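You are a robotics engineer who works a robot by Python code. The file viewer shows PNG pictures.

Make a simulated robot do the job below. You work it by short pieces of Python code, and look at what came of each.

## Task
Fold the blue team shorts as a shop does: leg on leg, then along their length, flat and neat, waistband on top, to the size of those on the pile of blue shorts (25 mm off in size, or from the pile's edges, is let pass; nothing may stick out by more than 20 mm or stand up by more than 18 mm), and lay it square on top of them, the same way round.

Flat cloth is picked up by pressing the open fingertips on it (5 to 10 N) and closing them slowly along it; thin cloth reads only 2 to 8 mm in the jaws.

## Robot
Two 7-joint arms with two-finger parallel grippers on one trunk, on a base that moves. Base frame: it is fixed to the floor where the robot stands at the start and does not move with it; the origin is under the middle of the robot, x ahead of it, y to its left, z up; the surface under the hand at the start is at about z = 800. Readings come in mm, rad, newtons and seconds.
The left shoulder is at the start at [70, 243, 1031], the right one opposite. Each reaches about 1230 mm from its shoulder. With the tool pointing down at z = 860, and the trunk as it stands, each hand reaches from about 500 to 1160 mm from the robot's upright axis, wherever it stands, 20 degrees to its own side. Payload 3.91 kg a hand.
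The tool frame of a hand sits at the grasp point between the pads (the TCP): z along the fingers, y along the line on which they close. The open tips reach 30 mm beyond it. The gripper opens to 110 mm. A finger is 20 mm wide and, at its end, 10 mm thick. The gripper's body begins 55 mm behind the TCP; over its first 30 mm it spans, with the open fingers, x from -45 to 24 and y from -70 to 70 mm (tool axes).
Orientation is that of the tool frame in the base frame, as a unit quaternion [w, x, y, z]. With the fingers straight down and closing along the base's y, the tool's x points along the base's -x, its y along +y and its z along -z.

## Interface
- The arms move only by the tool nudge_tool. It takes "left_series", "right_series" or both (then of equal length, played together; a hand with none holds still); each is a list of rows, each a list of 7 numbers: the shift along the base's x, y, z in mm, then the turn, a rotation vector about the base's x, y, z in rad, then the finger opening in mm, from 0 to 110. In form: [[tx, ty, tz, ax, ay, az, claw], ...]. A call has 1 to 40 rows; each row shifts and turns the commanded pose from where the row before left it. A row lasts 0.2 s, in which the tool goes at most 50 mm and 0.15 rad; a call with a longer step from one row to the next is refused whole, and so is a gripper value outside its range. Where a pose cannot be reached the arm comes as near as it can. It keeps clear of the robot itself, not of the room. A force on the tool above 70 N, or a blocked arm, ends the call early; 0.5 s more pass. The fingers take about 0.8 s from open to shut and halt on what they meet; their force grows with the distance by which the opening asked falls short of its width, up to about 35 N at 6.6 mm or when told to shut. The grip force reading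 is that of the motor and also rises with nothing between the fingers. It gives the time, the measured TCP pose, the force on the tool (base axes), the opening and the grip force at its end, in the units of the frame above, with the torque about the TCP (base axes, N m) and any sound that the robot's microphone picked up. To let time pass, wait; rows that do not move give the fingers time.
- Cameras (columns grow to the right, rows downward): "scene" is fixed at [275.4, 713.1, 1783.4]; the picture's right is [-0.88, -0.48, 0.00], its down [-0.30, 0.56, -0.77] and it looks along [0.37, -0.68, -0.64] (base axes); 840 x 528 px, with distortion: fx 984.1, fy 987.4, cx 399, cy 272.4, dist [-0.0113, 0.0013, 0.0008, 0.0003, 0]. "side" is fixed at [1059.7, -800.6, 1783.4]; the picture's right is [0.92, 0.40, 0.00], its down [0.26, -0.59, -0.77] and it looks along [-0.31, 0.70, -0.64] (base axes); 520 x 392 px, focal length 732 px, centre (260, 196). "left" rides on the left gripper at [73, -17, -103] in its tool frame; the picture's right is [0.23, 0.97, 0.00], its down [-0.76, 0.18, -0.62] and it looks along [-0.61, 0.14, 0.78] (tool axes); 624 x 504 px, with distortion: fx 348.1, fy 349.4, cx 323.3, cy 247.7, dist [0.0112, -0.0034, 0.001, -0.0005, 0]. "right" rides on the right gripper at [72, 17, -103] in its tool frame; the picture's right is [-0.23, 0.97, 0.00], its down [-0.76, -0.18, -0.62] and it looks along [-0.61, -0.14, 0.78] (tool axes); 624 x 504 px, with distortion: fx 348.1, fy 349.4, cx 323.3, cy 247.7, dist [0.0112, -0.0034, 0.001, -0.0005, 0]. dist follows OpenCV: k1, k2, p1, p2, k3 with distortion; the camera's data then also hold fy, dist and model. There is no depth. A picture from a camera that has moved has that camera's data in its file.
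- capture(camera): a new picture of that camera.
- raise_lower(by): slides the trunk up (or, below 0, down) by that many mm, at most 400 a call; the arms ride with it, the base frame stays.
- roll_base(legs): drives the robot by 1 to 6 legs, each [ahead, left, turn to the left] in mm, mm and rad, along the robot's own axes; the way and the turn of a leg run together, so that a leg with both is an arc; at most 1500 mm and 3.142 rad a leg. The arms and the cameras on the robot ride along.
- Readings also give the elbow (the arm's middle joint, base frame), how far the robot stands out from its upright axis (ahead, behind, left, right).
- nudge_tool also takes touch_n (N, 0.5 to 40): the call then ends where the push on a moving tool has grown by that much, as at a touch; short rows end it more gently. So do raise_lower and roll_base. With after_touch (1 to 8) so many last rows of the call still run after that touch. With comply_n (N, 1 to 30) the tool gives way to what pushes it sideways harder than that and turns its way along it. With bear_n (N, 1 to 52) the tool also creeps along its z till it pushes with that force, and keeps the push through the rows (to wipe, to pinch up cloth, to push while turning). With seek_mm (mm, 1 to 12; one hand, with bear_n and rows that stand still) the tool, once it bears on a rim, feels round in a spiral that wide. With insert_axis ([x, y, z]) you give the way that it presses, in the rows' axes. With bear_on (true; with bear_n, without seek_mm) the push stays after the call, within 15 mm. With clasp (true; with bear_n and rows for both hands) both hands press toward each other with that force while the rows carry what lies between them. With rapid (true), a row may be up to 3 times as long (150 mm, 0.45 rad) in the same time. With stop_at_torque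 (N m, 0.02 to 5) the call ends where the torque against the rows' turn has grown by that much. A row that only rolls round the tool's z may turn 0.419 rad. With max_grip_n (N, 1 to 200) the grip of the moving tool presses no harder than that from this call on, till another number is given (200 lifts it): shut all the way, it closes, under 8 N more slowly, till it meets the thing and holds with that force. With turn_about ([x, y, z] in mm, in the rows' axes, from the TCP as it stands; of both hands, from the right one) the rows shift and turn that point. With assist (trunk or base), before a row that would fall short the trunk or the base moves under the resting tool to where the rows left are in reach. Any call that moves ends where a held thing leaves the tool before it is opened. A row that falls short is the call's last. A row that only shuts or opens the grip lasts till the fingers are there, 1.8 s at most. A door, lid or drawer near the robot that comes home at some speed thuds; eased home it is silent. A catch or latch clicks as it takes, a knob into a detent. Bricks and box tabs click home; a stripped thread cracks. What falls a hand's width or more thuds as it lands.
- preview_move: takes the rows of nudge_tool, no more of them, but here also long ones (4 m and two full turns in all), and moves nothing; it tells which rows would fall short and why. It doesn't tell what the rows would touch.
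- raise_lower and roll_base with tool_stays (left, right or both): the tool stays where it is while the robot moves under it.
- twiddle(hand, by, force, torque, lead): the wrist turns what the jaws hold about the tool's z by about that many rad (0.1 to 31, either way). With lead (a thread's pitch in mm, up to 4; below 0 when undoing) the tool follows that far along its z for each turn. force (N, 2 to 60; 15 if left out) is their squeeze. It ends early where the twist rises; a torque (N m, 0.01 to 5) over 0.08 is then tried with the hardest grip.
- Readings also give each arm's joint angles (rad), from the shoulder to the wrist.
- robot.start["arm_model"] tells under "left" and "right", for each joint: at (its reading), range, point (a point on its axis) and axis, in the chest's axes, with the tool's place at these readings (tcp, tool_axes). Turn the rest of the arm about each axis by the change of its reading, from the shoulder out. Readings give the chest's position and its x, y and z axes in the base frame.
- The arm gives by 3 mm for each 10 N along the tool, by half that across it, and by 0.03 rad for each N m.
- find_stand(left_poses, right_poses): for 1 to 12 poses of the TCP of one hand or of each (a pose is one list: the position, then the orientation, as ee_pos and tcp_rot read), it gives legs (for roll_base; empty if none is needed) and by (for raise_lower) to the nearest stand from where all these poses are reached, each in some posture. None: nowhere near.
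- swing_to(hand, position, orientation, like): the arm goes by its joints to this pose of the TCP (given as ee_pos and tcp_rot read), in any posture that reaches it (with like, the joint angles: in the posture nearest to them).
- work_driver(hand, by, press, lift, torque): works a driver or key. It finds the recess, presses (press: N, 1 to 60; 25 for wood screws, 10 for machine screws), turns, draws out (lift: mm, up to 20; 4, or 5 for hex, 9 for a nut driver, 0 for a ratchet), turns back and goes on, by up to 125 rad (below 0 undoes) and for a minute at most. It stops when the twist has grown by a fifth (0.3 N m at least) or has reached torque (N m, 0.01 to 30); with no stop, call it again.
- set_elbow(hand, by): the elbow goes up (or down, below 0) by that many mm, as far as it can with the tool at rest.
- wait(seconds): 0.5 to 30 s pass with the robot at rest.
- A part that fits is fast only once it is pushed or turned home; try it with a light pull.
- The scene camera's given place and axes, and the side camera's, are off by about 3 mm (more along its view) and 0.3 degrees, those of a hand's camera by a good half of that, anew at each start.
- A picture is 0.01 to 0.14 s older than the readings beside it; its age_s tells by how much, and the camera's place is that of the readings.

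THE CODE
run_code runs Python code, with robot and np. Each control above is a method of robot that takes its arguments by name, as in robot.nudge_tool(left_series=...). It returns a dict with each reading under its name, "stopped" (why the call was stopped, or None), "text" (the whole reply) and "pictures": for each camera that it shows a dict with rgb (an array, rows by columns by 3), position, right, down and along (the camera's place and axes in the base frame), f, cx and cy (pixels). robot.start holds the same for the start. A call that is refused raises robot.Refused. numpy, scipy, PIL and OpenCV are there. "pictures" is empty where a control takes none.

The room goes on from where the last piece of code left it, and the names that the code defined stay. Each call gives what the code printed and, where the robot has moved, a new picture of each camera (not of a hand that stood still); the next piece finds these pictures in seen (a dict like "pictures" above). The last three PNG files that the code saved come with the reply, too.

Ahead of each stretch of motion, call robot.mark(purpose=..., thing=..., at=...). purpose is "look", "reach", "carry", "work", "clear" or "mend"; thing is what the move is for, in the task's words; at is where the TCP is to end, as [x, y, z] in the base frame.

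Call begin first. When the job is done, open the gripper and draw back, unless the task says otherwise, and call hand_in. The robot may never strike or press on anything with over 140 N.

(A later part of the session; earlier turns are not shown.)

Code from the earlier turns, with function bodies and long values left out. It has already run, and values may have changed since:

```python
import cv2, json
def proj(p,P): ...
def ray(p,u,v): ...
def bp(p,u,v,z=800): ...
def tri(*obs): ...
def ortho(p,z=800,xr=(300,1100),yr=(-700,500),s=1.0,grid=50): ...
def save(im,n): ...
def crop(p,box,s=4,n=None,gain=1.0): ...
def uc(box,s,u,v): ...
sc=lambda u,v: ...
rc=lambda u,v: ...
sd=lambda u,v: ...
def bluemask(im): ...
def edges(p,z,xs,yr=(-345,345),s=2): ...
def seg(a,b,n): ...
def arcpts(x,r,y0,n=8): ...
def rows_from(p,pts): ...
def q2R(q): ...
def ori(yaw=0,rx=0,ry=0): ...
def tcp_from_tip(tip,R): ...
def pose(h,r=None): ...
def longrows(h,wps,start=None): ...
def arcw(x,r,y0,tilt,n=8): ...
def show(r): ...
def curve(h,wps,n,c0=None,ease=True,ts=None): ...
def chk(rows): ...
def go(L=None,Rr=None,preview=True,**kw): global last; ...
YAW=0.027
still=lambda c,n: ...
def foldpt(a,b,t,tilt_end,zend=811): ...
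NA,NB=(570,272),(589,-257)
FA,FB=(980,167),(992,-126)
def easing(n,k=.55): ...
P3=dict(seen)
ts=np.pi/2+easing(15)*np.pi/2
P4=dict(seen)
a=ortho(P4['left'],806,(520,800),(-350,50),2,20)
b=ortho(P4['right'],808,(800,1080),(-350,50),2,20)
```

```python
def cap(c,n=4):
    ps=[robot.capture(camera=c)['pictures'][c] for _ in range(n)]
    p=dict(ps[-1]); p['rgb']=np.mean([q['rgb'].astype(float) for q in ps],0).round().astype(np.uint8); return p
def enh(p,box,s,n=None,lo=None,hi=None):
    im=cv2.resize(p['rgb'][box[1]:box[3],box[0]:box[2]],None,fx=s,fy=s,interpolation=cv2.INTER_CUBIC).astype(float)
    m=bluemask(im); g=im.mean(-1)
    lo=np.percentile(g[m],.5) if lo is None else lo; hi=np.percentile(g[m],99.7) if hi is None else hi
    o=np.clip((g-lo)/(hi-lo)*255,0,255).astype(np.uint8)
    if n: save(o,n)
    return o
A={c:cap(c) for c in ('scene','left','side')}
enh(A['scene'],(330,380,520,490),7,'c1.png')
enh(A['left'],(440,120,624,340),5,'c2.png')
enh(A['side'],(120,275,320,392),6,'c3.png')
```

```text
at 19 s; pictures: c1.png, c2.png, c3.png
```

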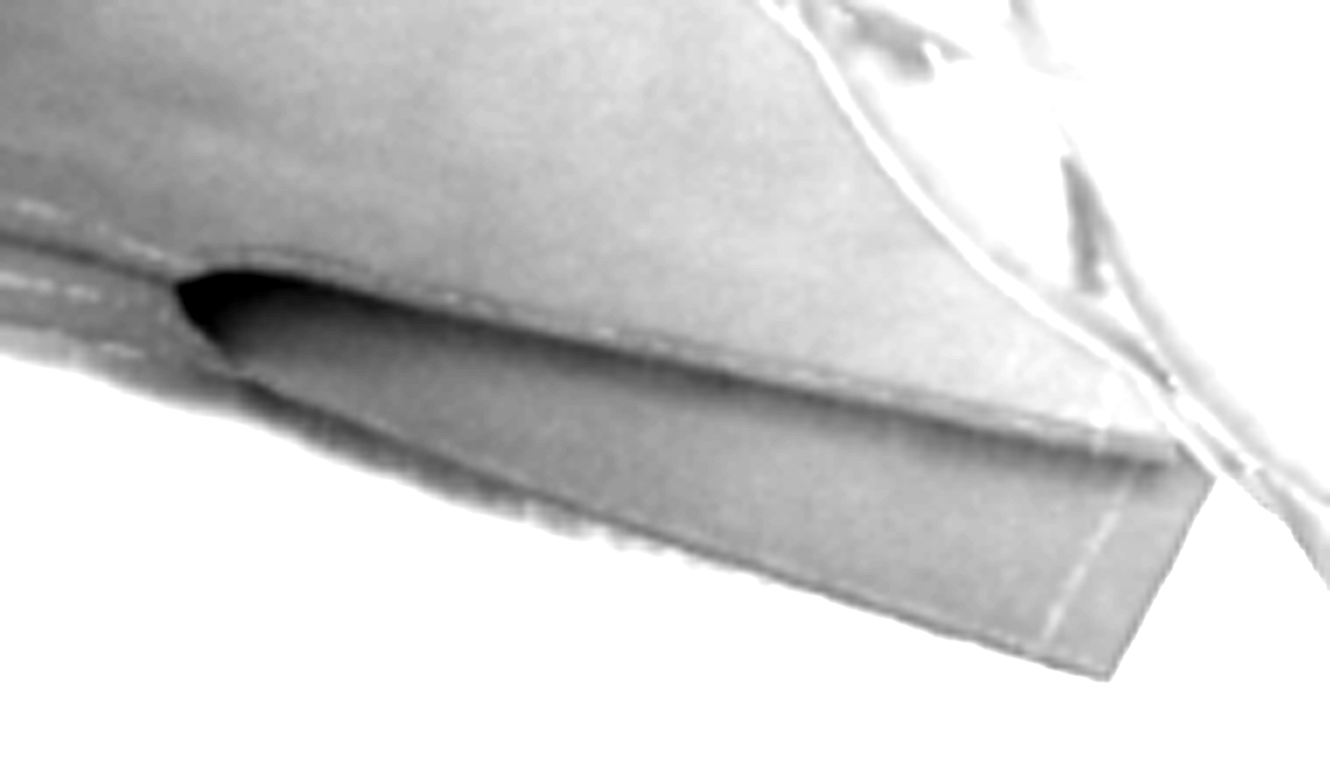

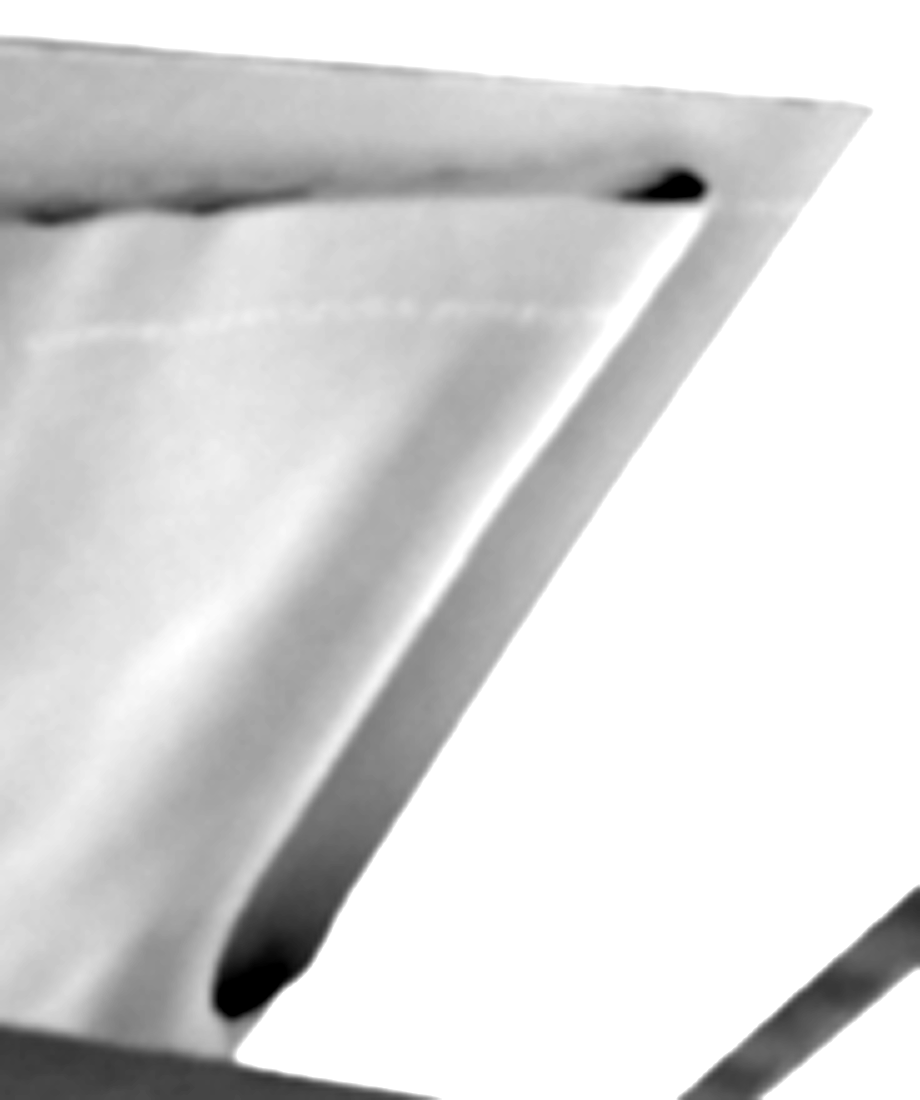

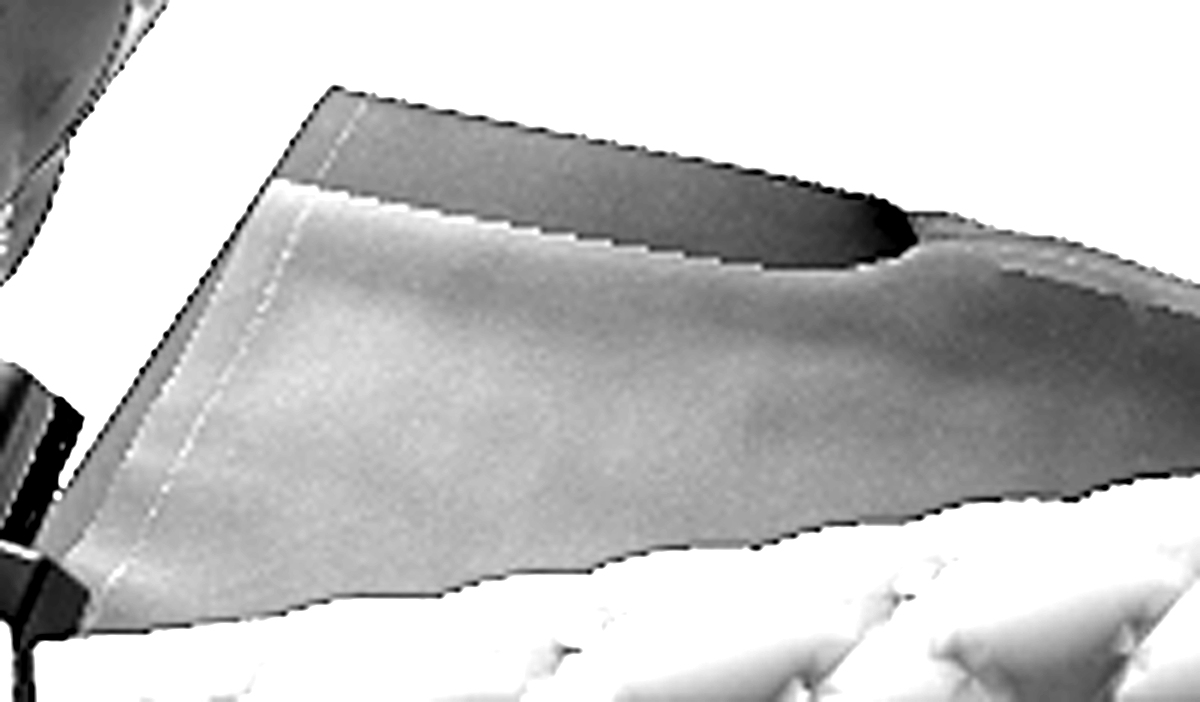

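```python
s1=lambda u,v:(A['scene'],*uc((330,380),7,u,v)); l1=lambda u,v:(A['left'],*uc((440,120),5,u,v)); d1=lambda u,v:(A['side'],*uc((120,275),6,u,v))
print('top inner hem',tri(s1(1178,448),d1(277,180),l1(708,208)))
print('low inner hem',tri(s1(1110,680),d1(335,88),l1(870,110)))
print('crotch',tri(s1(180,292),d1(915,240)))
enh(A['left'],(180,100,440,260),5,'c2.png')
A['right']=cap('right')
enh(A['right'],(100,0,600,310),2.6,'c3.png')
```

```text
top inner hem (array([564.0351704 , -80.15455371, 812.68126276]), [array([-1.5, -2. ]), array([ 0.6, -0.3]), array([ 1.4, -6.2])])
low inner hem (array([555.00177992, -33.02771376, 801.24004712]), [array([-1.2, -0.9]), array([-0.1, -0.3]), array([ 0.2, -2.6])])
crotch (array([741.87296749, -25.468098  , 810.23470006]), [array([-0.1, -0.1]), array([-0.1,  0. ])])
at 19 s; pictures: c2.png, c3.png
```

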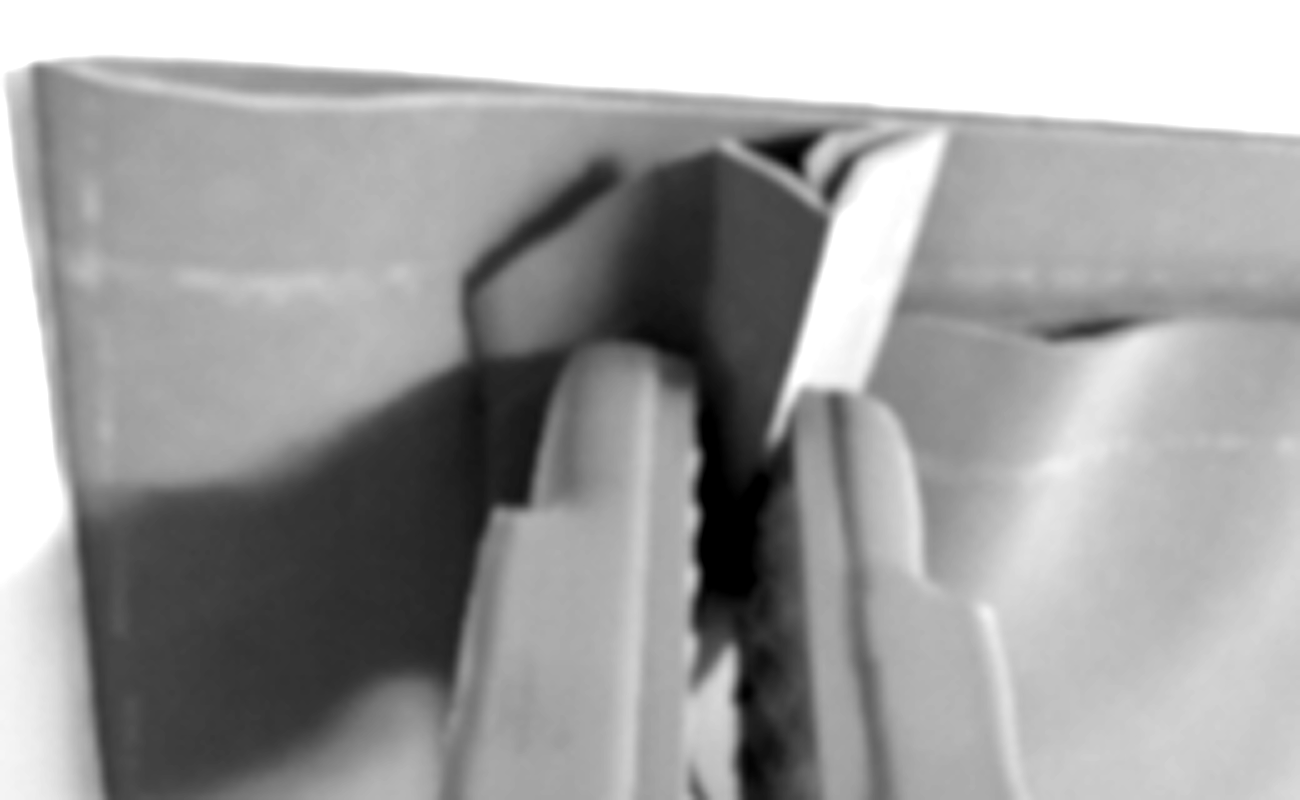

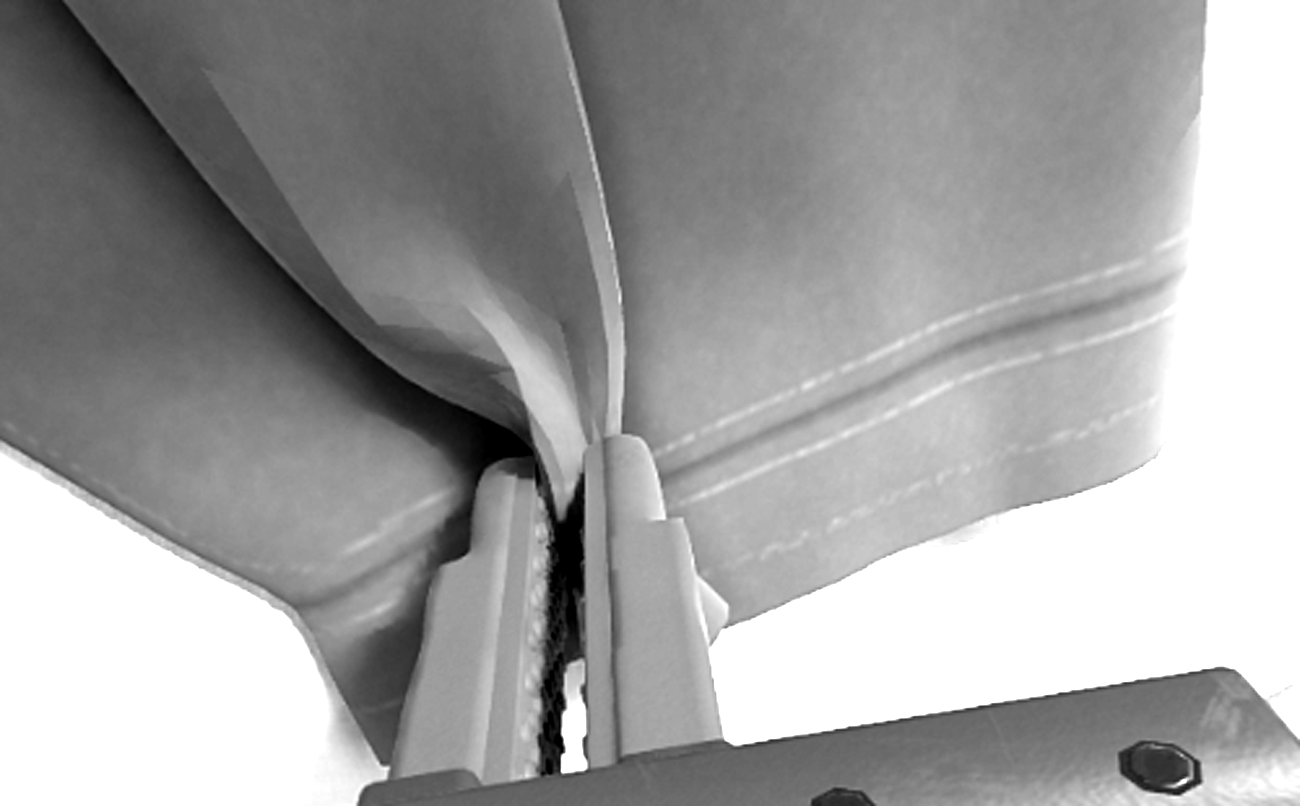

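```python
robot.mark(purpose='mend',thing='blue team shorts: lift the top leg again, it lay 47 mm too far out',at=[580,0,1088])
ts=np.pi-easing(12)*(np.pi/2-0.02)
r=go([foldpt(NA,NB,t,.42,815) for t in ts],[foldpt(FA,FB,t,.42,815) for t in ts])
```

```text
{'left_series': (np.float64(41.6), np.float64(0.044)), 'right_series': (np.float64(23.4), np.float64(0.044))}
left [579.1, 5.2, 1093.3] [0.006 0.002 0.024] F [1.2, 0.0, -0.8] w 6.2 g 9.2
right [986.2, 20.5, 979.2] [ 0.006 -0.006  0.03 ] F [-1.4, -0.1, -0.3] w 5.0 g 34.8
t 22.8 stopped None base [3.0, 0.8, -0.0] chest [11.2, 1.2, 1029.2]
at 23 s; pictures: scene, right, left, side
```

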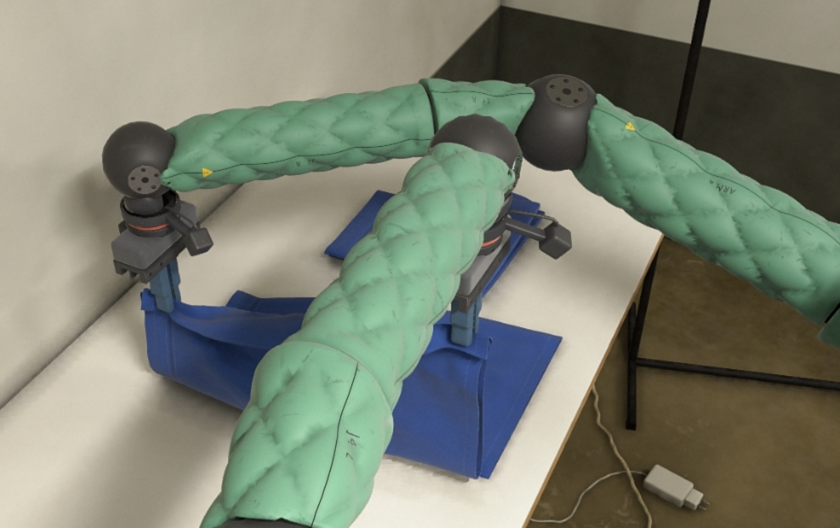

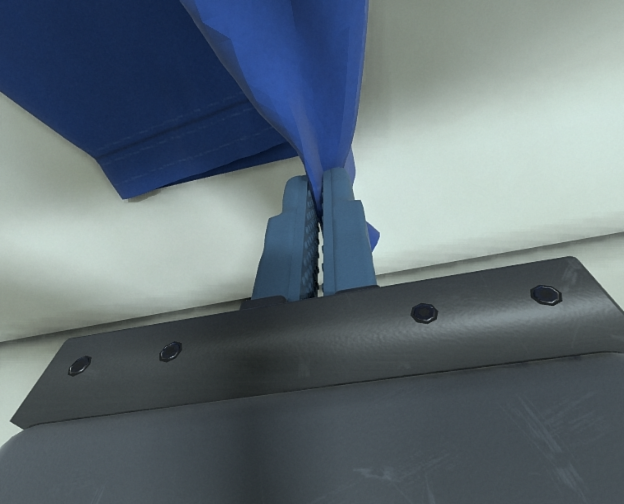

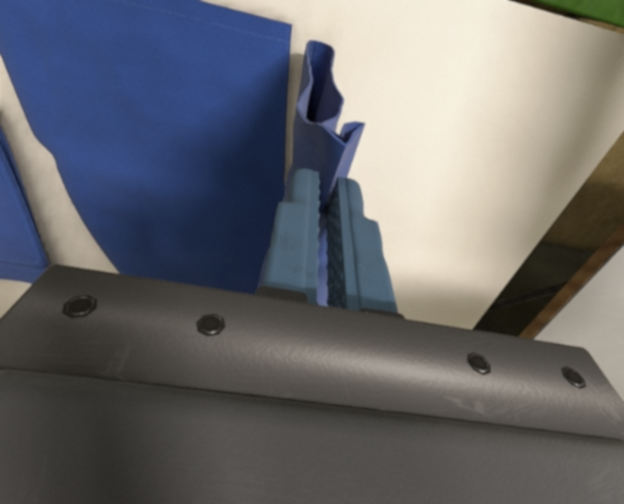

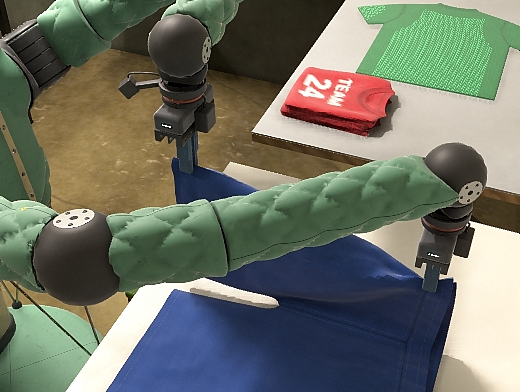

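```python
print(tri((seen['scene'],476,477),(seen['left'],318,42),(seen['side'],190,283)))
def tw(x,y,h,tilt,c=0,yaw=YAW):
    R=ori(yaw,tilt); return (tcp_from_tip([x,y,803+h],R),R,c)
tl=[.05,.14,.25,.35,.42]
Ln=[tw(x,y,h,t) for (x,y,h),t in zip([(580,-45,250),(581,-110,190),(583,-180,120),(586,-235,55),(587,-257,13)],tl)]
Rf=[tw(x,y,h,t) for (x,y,h),t in zip([(988,-12,143),(990,-50,112),(991,-88,73),(991,-117,36),(990,-126,13)],tl)]
T=np.r_[0,np.cumsum([52,88,99,85,48])];T=T/T[-1]
robot.mark(purpose='work',thing='blue team shorts: fold left leg on right leg',at=[587,-269,843])
r=go(curve('left',Ln,16,c0=0,ts=T),curve('right',Rf,16,c0=0,ts=T))
```

```text
(array([566.49608864, -10.8186103 , 807.12785381]), [array([-4.7,  4.8]), array([-7.8,  2.5]), array([-3.5, -2.6])])
{'left_series': (np.float64(30.4), np.float64(0.033)), 'right_series': (np.float64(17.1), np.float64(0.033))}
left [586.7, -271.4, 843.7] [ 0.425 -0.01   0.024] F [2.1, -0.1, 0.7] w 6.2 g 8.4
right [989.7, -140.6, 843.6] [ 0.423 -0.004  0.024] F [-1.2, -0.6, 0.5] w 4.9 g 35.3
t 28.4 stopped None base [3.0, 0.7, -0.0] chest [11.7, -4.1, 1028.9]
at 29 s; pictures: scene, right, left, side
```

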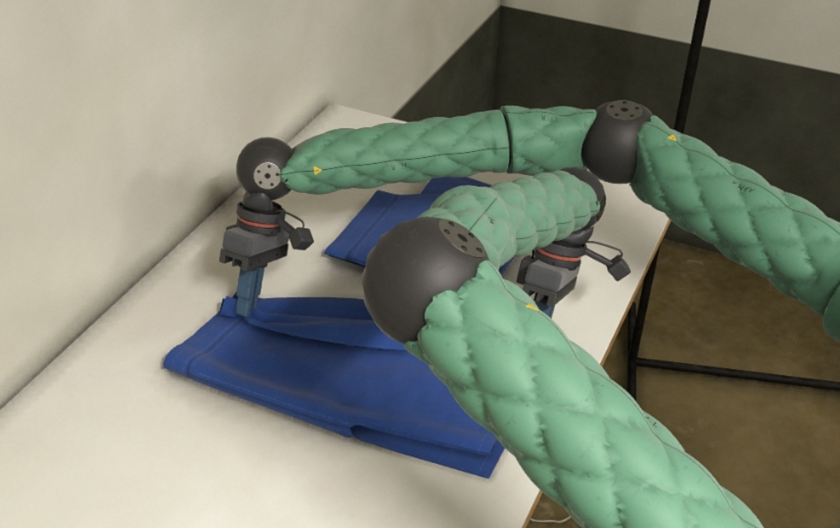

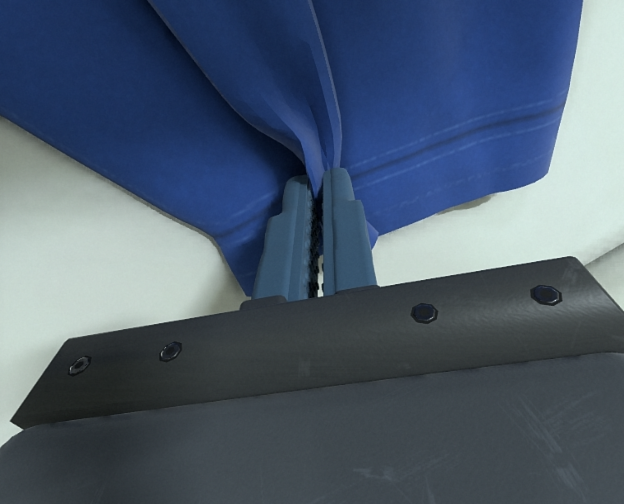

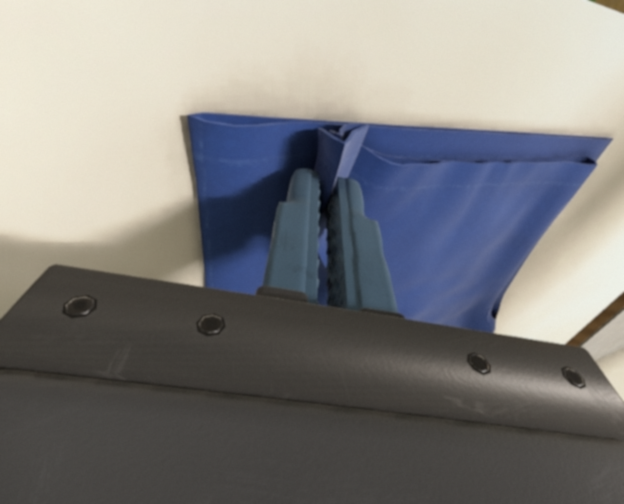

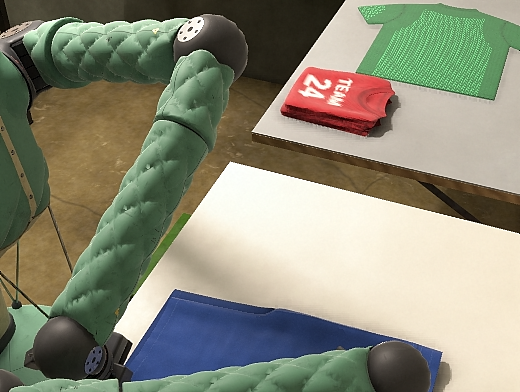

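```python
A={c:cap(c) for c in ('scene','left','side')}
enh(A['scene'],(330,380,520,490),7,'c1.png')
enh(A['left'],(180,100,624,340),3,'c2.png')
enh(A['side'],(120,275,320,392),6,'c3.png')
```

```text
at 29 s; pictures: c1.png, c2.png, c3.png
```

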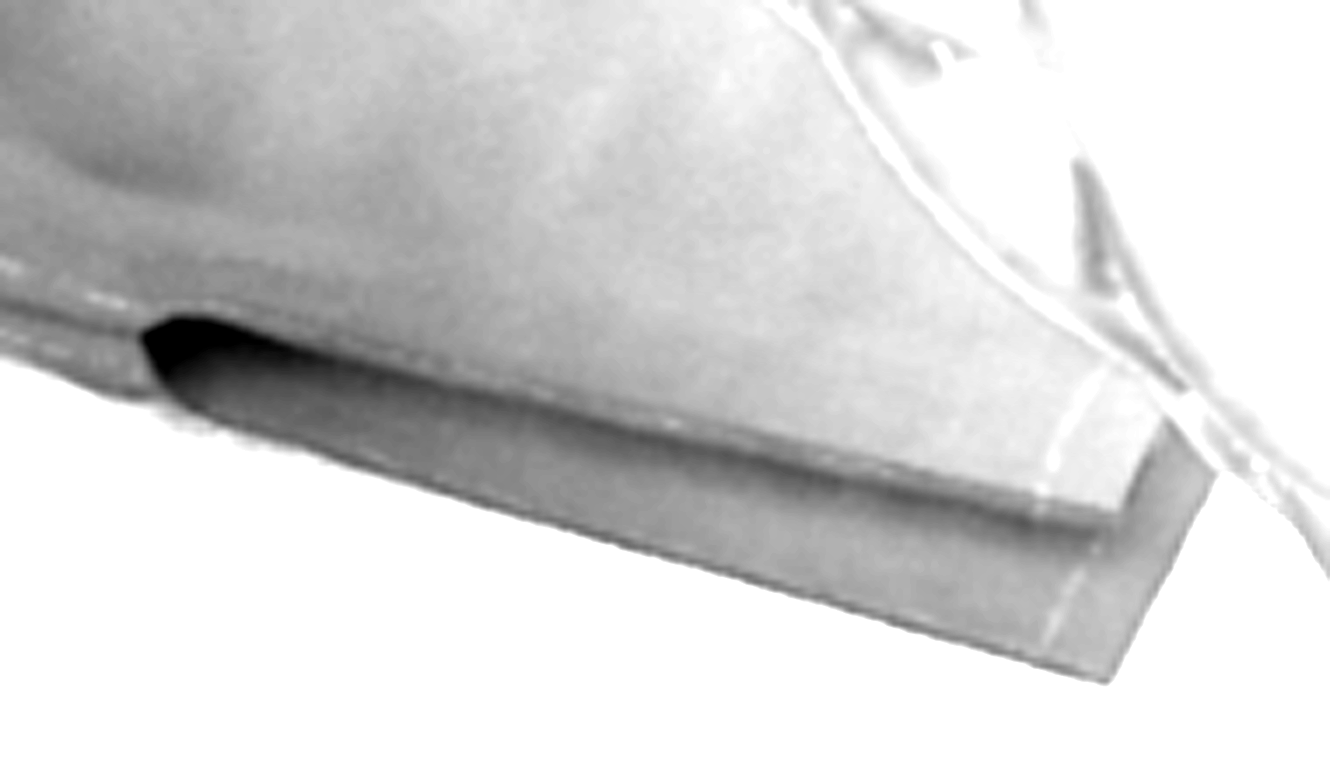

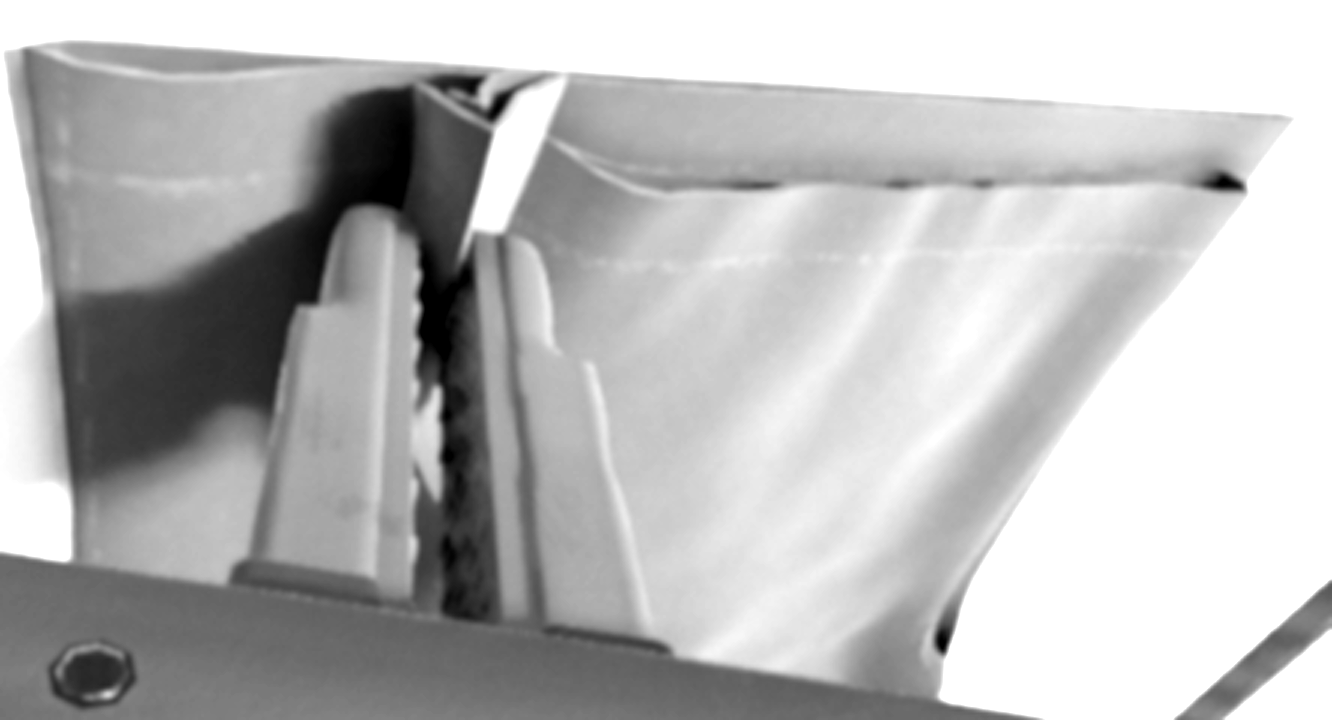

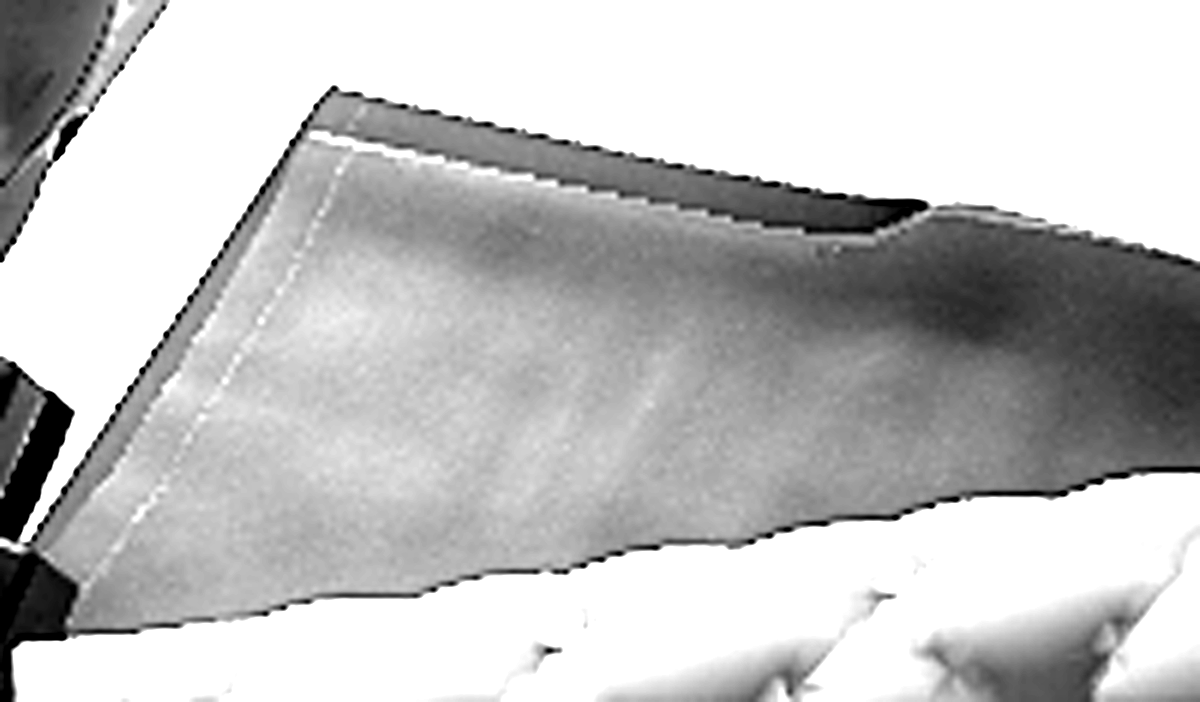

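```python
print('top inner hem',tri((A['scene'],*uc((330,380),7,1115,512)),(A['side'],*uc((120,275),6,310,133))))
print('crotch',tri((A['scene'],*uc((330,380),7,143,338)),(A['side'],*uc((120,275),6,928,208))))
robot.mark(purpose='clear',thing='blue team shorts: let go and brush the edge outward',at=[587,-300,846])
L=[tw(587,-262,14,.42,16),tw(587,-268,15,.40,28),tw(587,-276,15,.36,34),tw(587,-284,15,.32,34)]
Rr=[tw(990,-131,14,.42,16),tw(990,-137,15,.40,28),tw(990,-145,15,.36,34),tw(990,-153,15,.32,34)]
r=go(L,Rr)
```

```text
top inner hem (array([564.0511395 , -60.24950092, 811.98923643]), [array([ 1. , -0.1]), array([0.7, 0. ])])
crotch (array([741.34898426, -12.55114858, 810.4526731 ]), [array([ 0.5, -0. ]), array([ 0.3, -0. ])])
{'left_series': (np.float64(6.9), np.float64(0.04)), 'right_series': (np.float64(6.9), np.float64(0.04))}
left [587.2, -292.2, 845.2] [0.315 0.    0.028] F [0.2, 0.0, 0.3] w 34.3 g 0.1
right [990.3, -160.9, 846.1] [ 0.315 -0.004  0.028] F [-0.4, 0.2, -0.3] w 34.3 g 0.1
t 30.4 stopped None base [3.0, 0.7, -0.0] chest [11.6, -3.7, 1028.8]
at 30 s; pictures: scene, right, left, side
```

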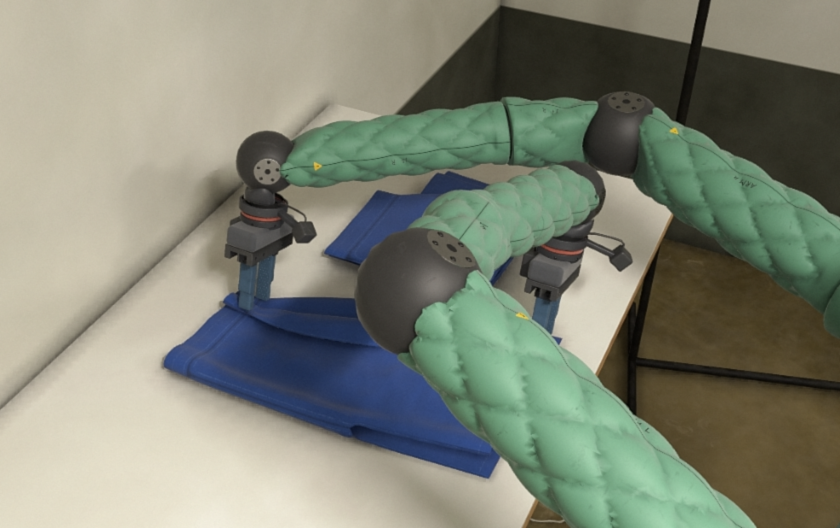

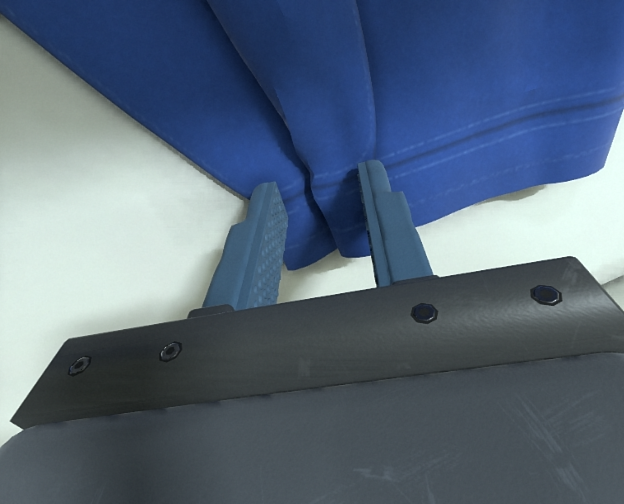

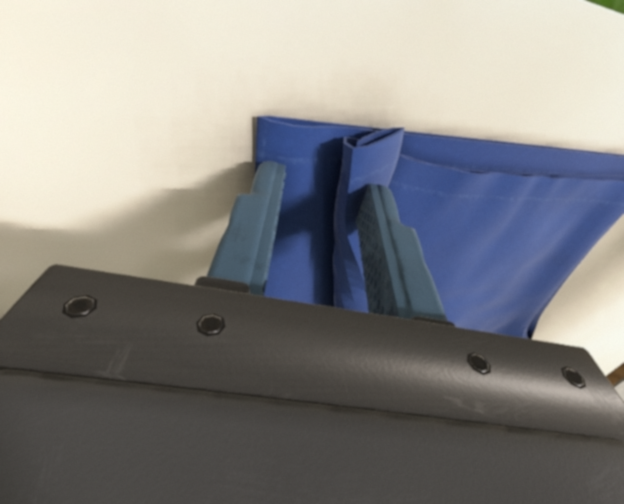

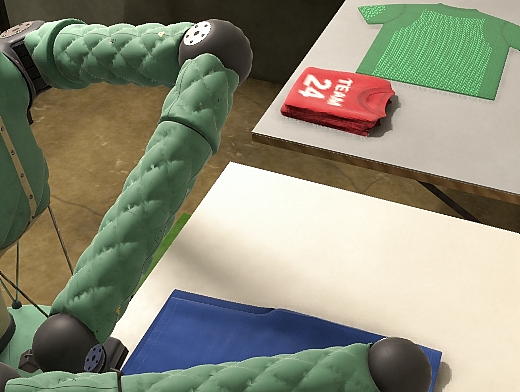

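```python
B={c:cap(c) for c in ('scene','left','right')}
enh(B['left'],(240,100,460,320),4.5,'c1.png')
enh(B['right'],(180,0,460,290),3.5,'c2.png')
enh(B['scene'],(150,270,440,440),4.5,'c3.png')
```

```text
at 30 s; pictures: c1.png, c2.png, c3.png
```

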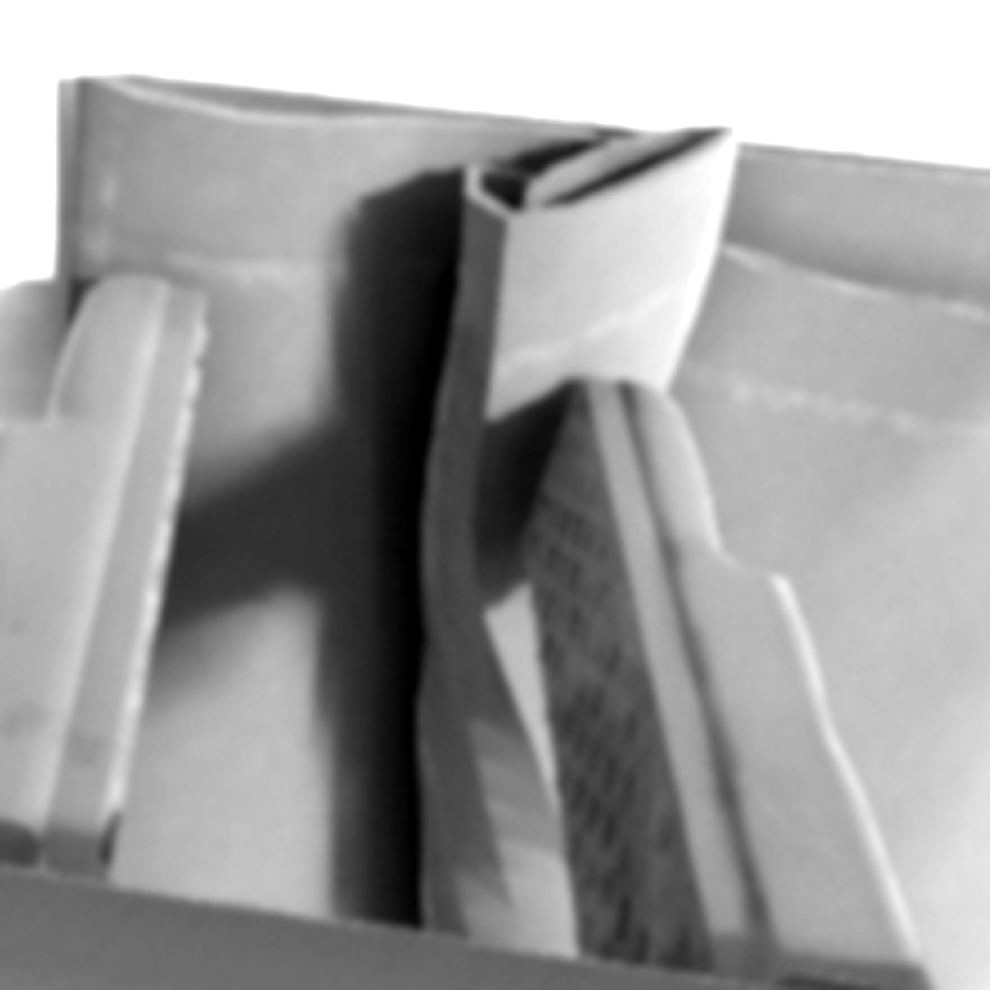

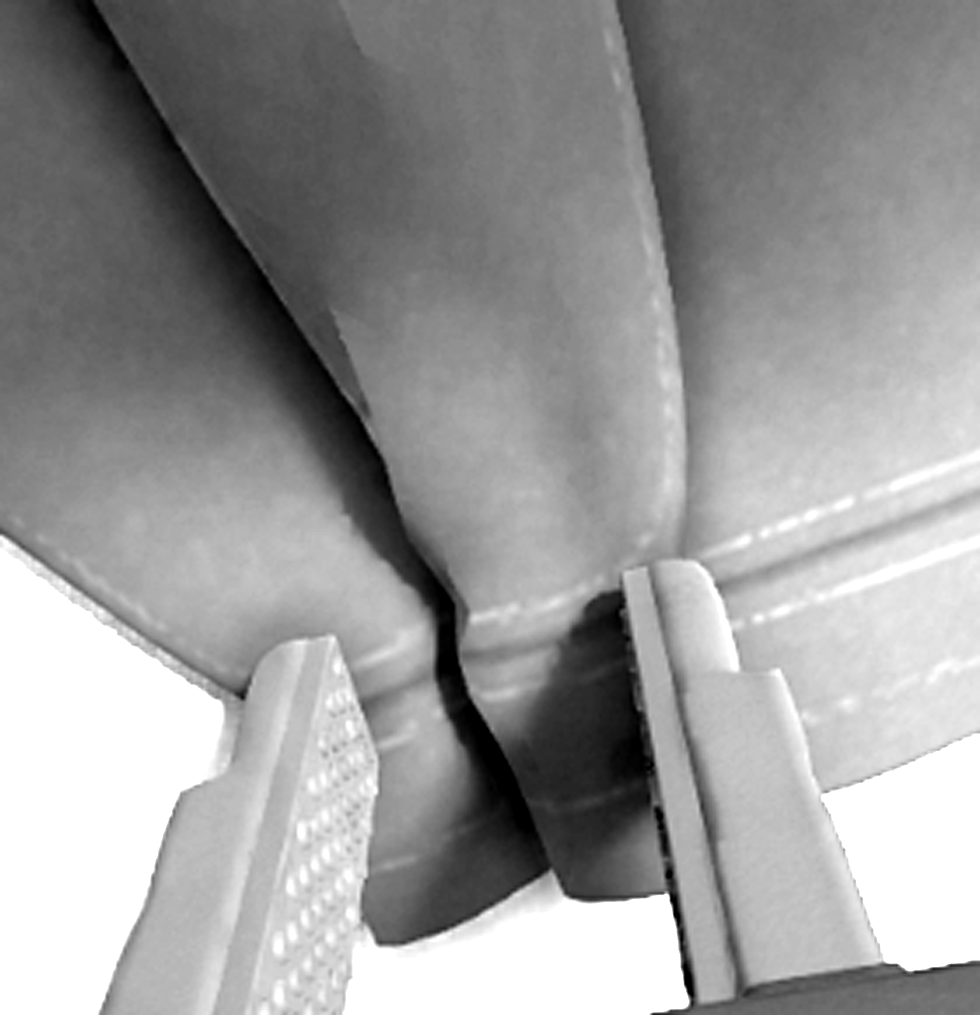

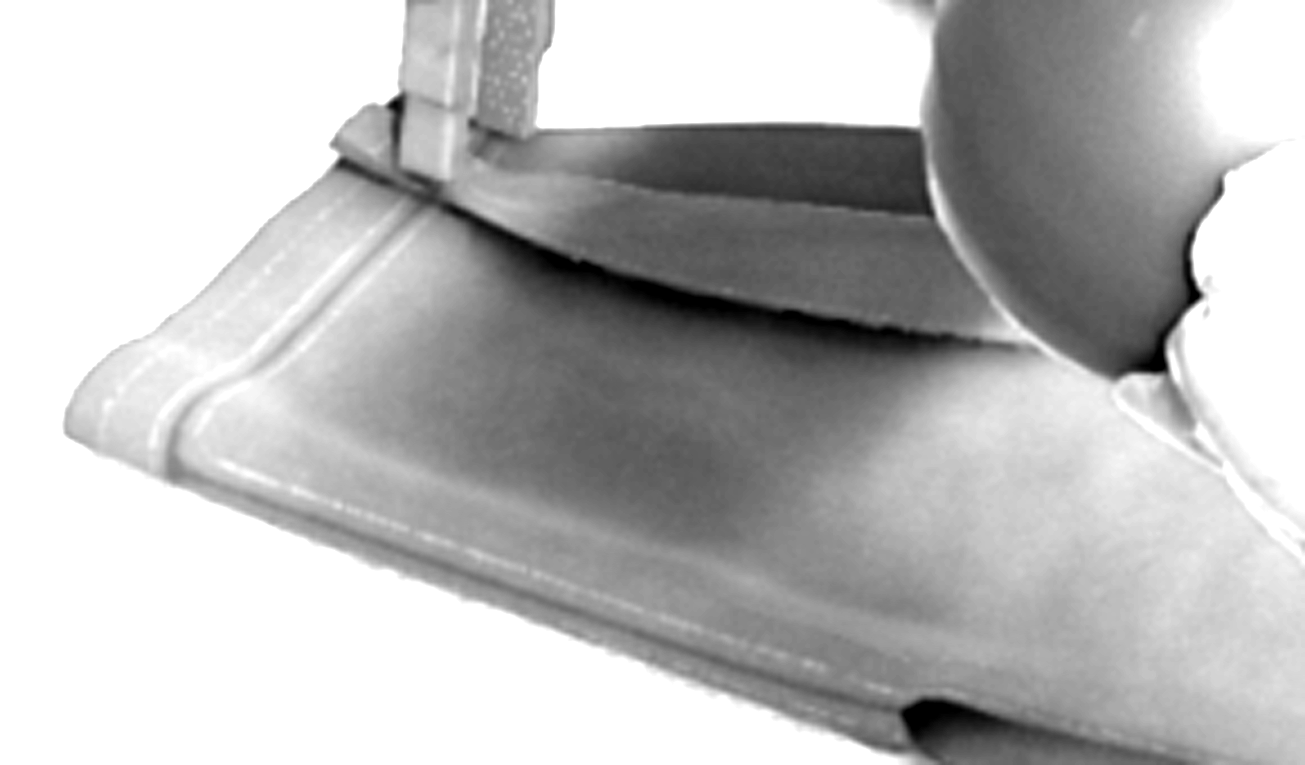

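```python
robot.mark(purpose='work',thing='blue team shorts: brush the curled edge flat',at=[587,-345,840])
prof=[(0,12.5,.21),(0,10.5,.10),(-3,9.5,0),(-11,9,0),(-20,8.5,0),(-29,8,0),(-38,7.5,0),(-47,7,0),(-56,7,0),(-64,7,0)]
L=[tw(587,-283+d,h,t,34) for d,h,t in prof]
Rr=[tw(990,-152+d,h,t,34) for d,h,t in prof]
r=go(L,Rr)
```

```text
{'left_series': (np.float64(9.0), np.float64(0.11)), 'right_series': (np.float64(9.0), np.float64(0.11))}
left [586.9, -347.4, 840.1] [0.006 0.    0.028] F [0.1, 0.2, 0.2] w 34.3 g 0.1
right [989.7, -215.8, 840.2] [ 0.004 -0.006  0.03 ] F [-0.2, 0.6, 1.6] w 34.6 g 0.5
t 32.8 stopped None base [3.0, 0.7, -0.0] chest [11.5, -3.9, 1029.3]
at 33 s; pictures: scene, right, left, side
```

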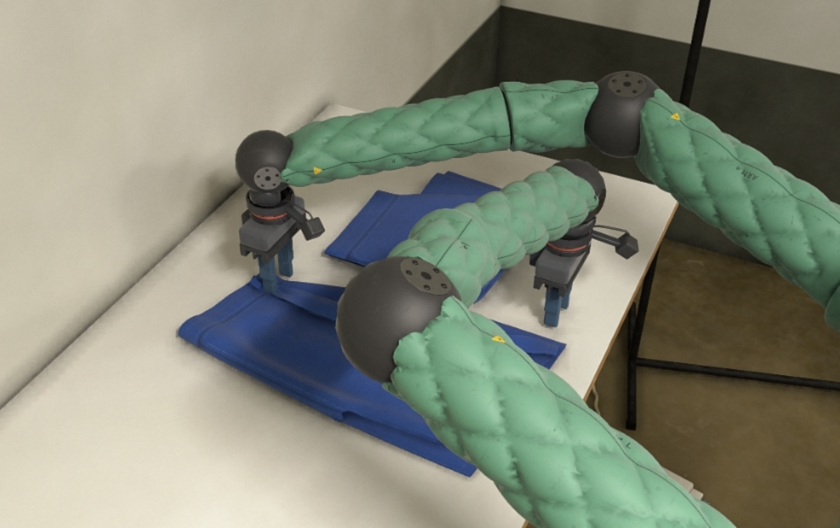

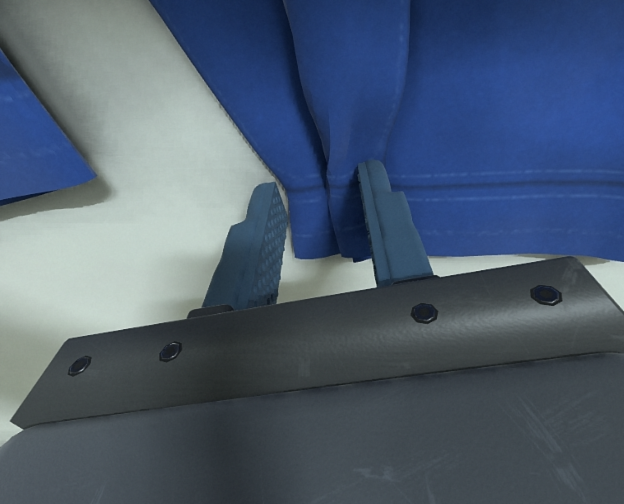

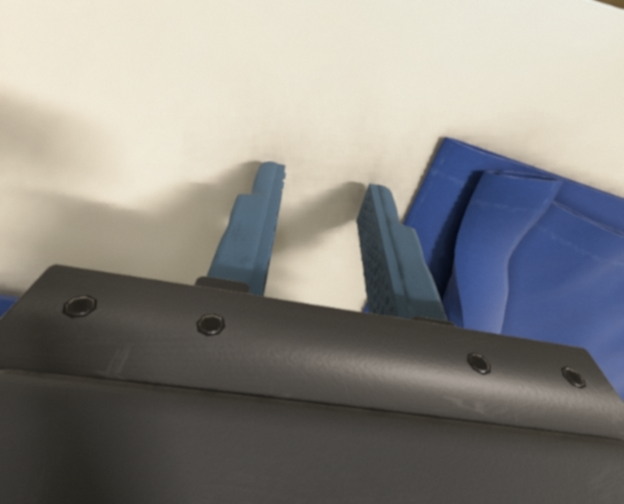

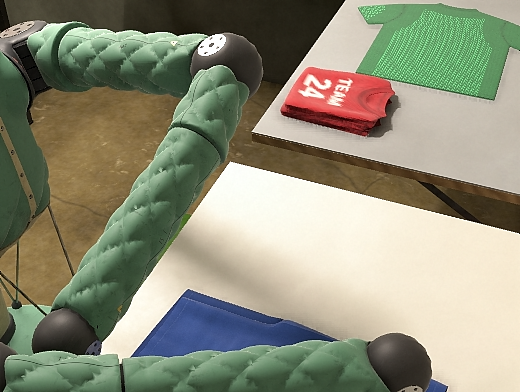

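```python
C={c:cap(c) for c in ('scene','left','right','side')}
enh(C['left'],(380,120,624,360),4,'c1.png')
enh(C['right'],(140,0,500,290),3.3,'c2.png')
a=ortho(C['left'],810,(500,800),(-400,50),2,20); b=ortho(C['right'],810,(800,1100),(-400,50),2,20); c=ortho(C['scene'],808,(500,1100),(-400,50),2,20)
save(np.clip(np.hstack([np.vstack([b,a]),c])*1.3,0,255).astype(np.uint8),'o1.png')
```

```text
at 33 s; pictures: c1.png, c2.png, o1.png
```

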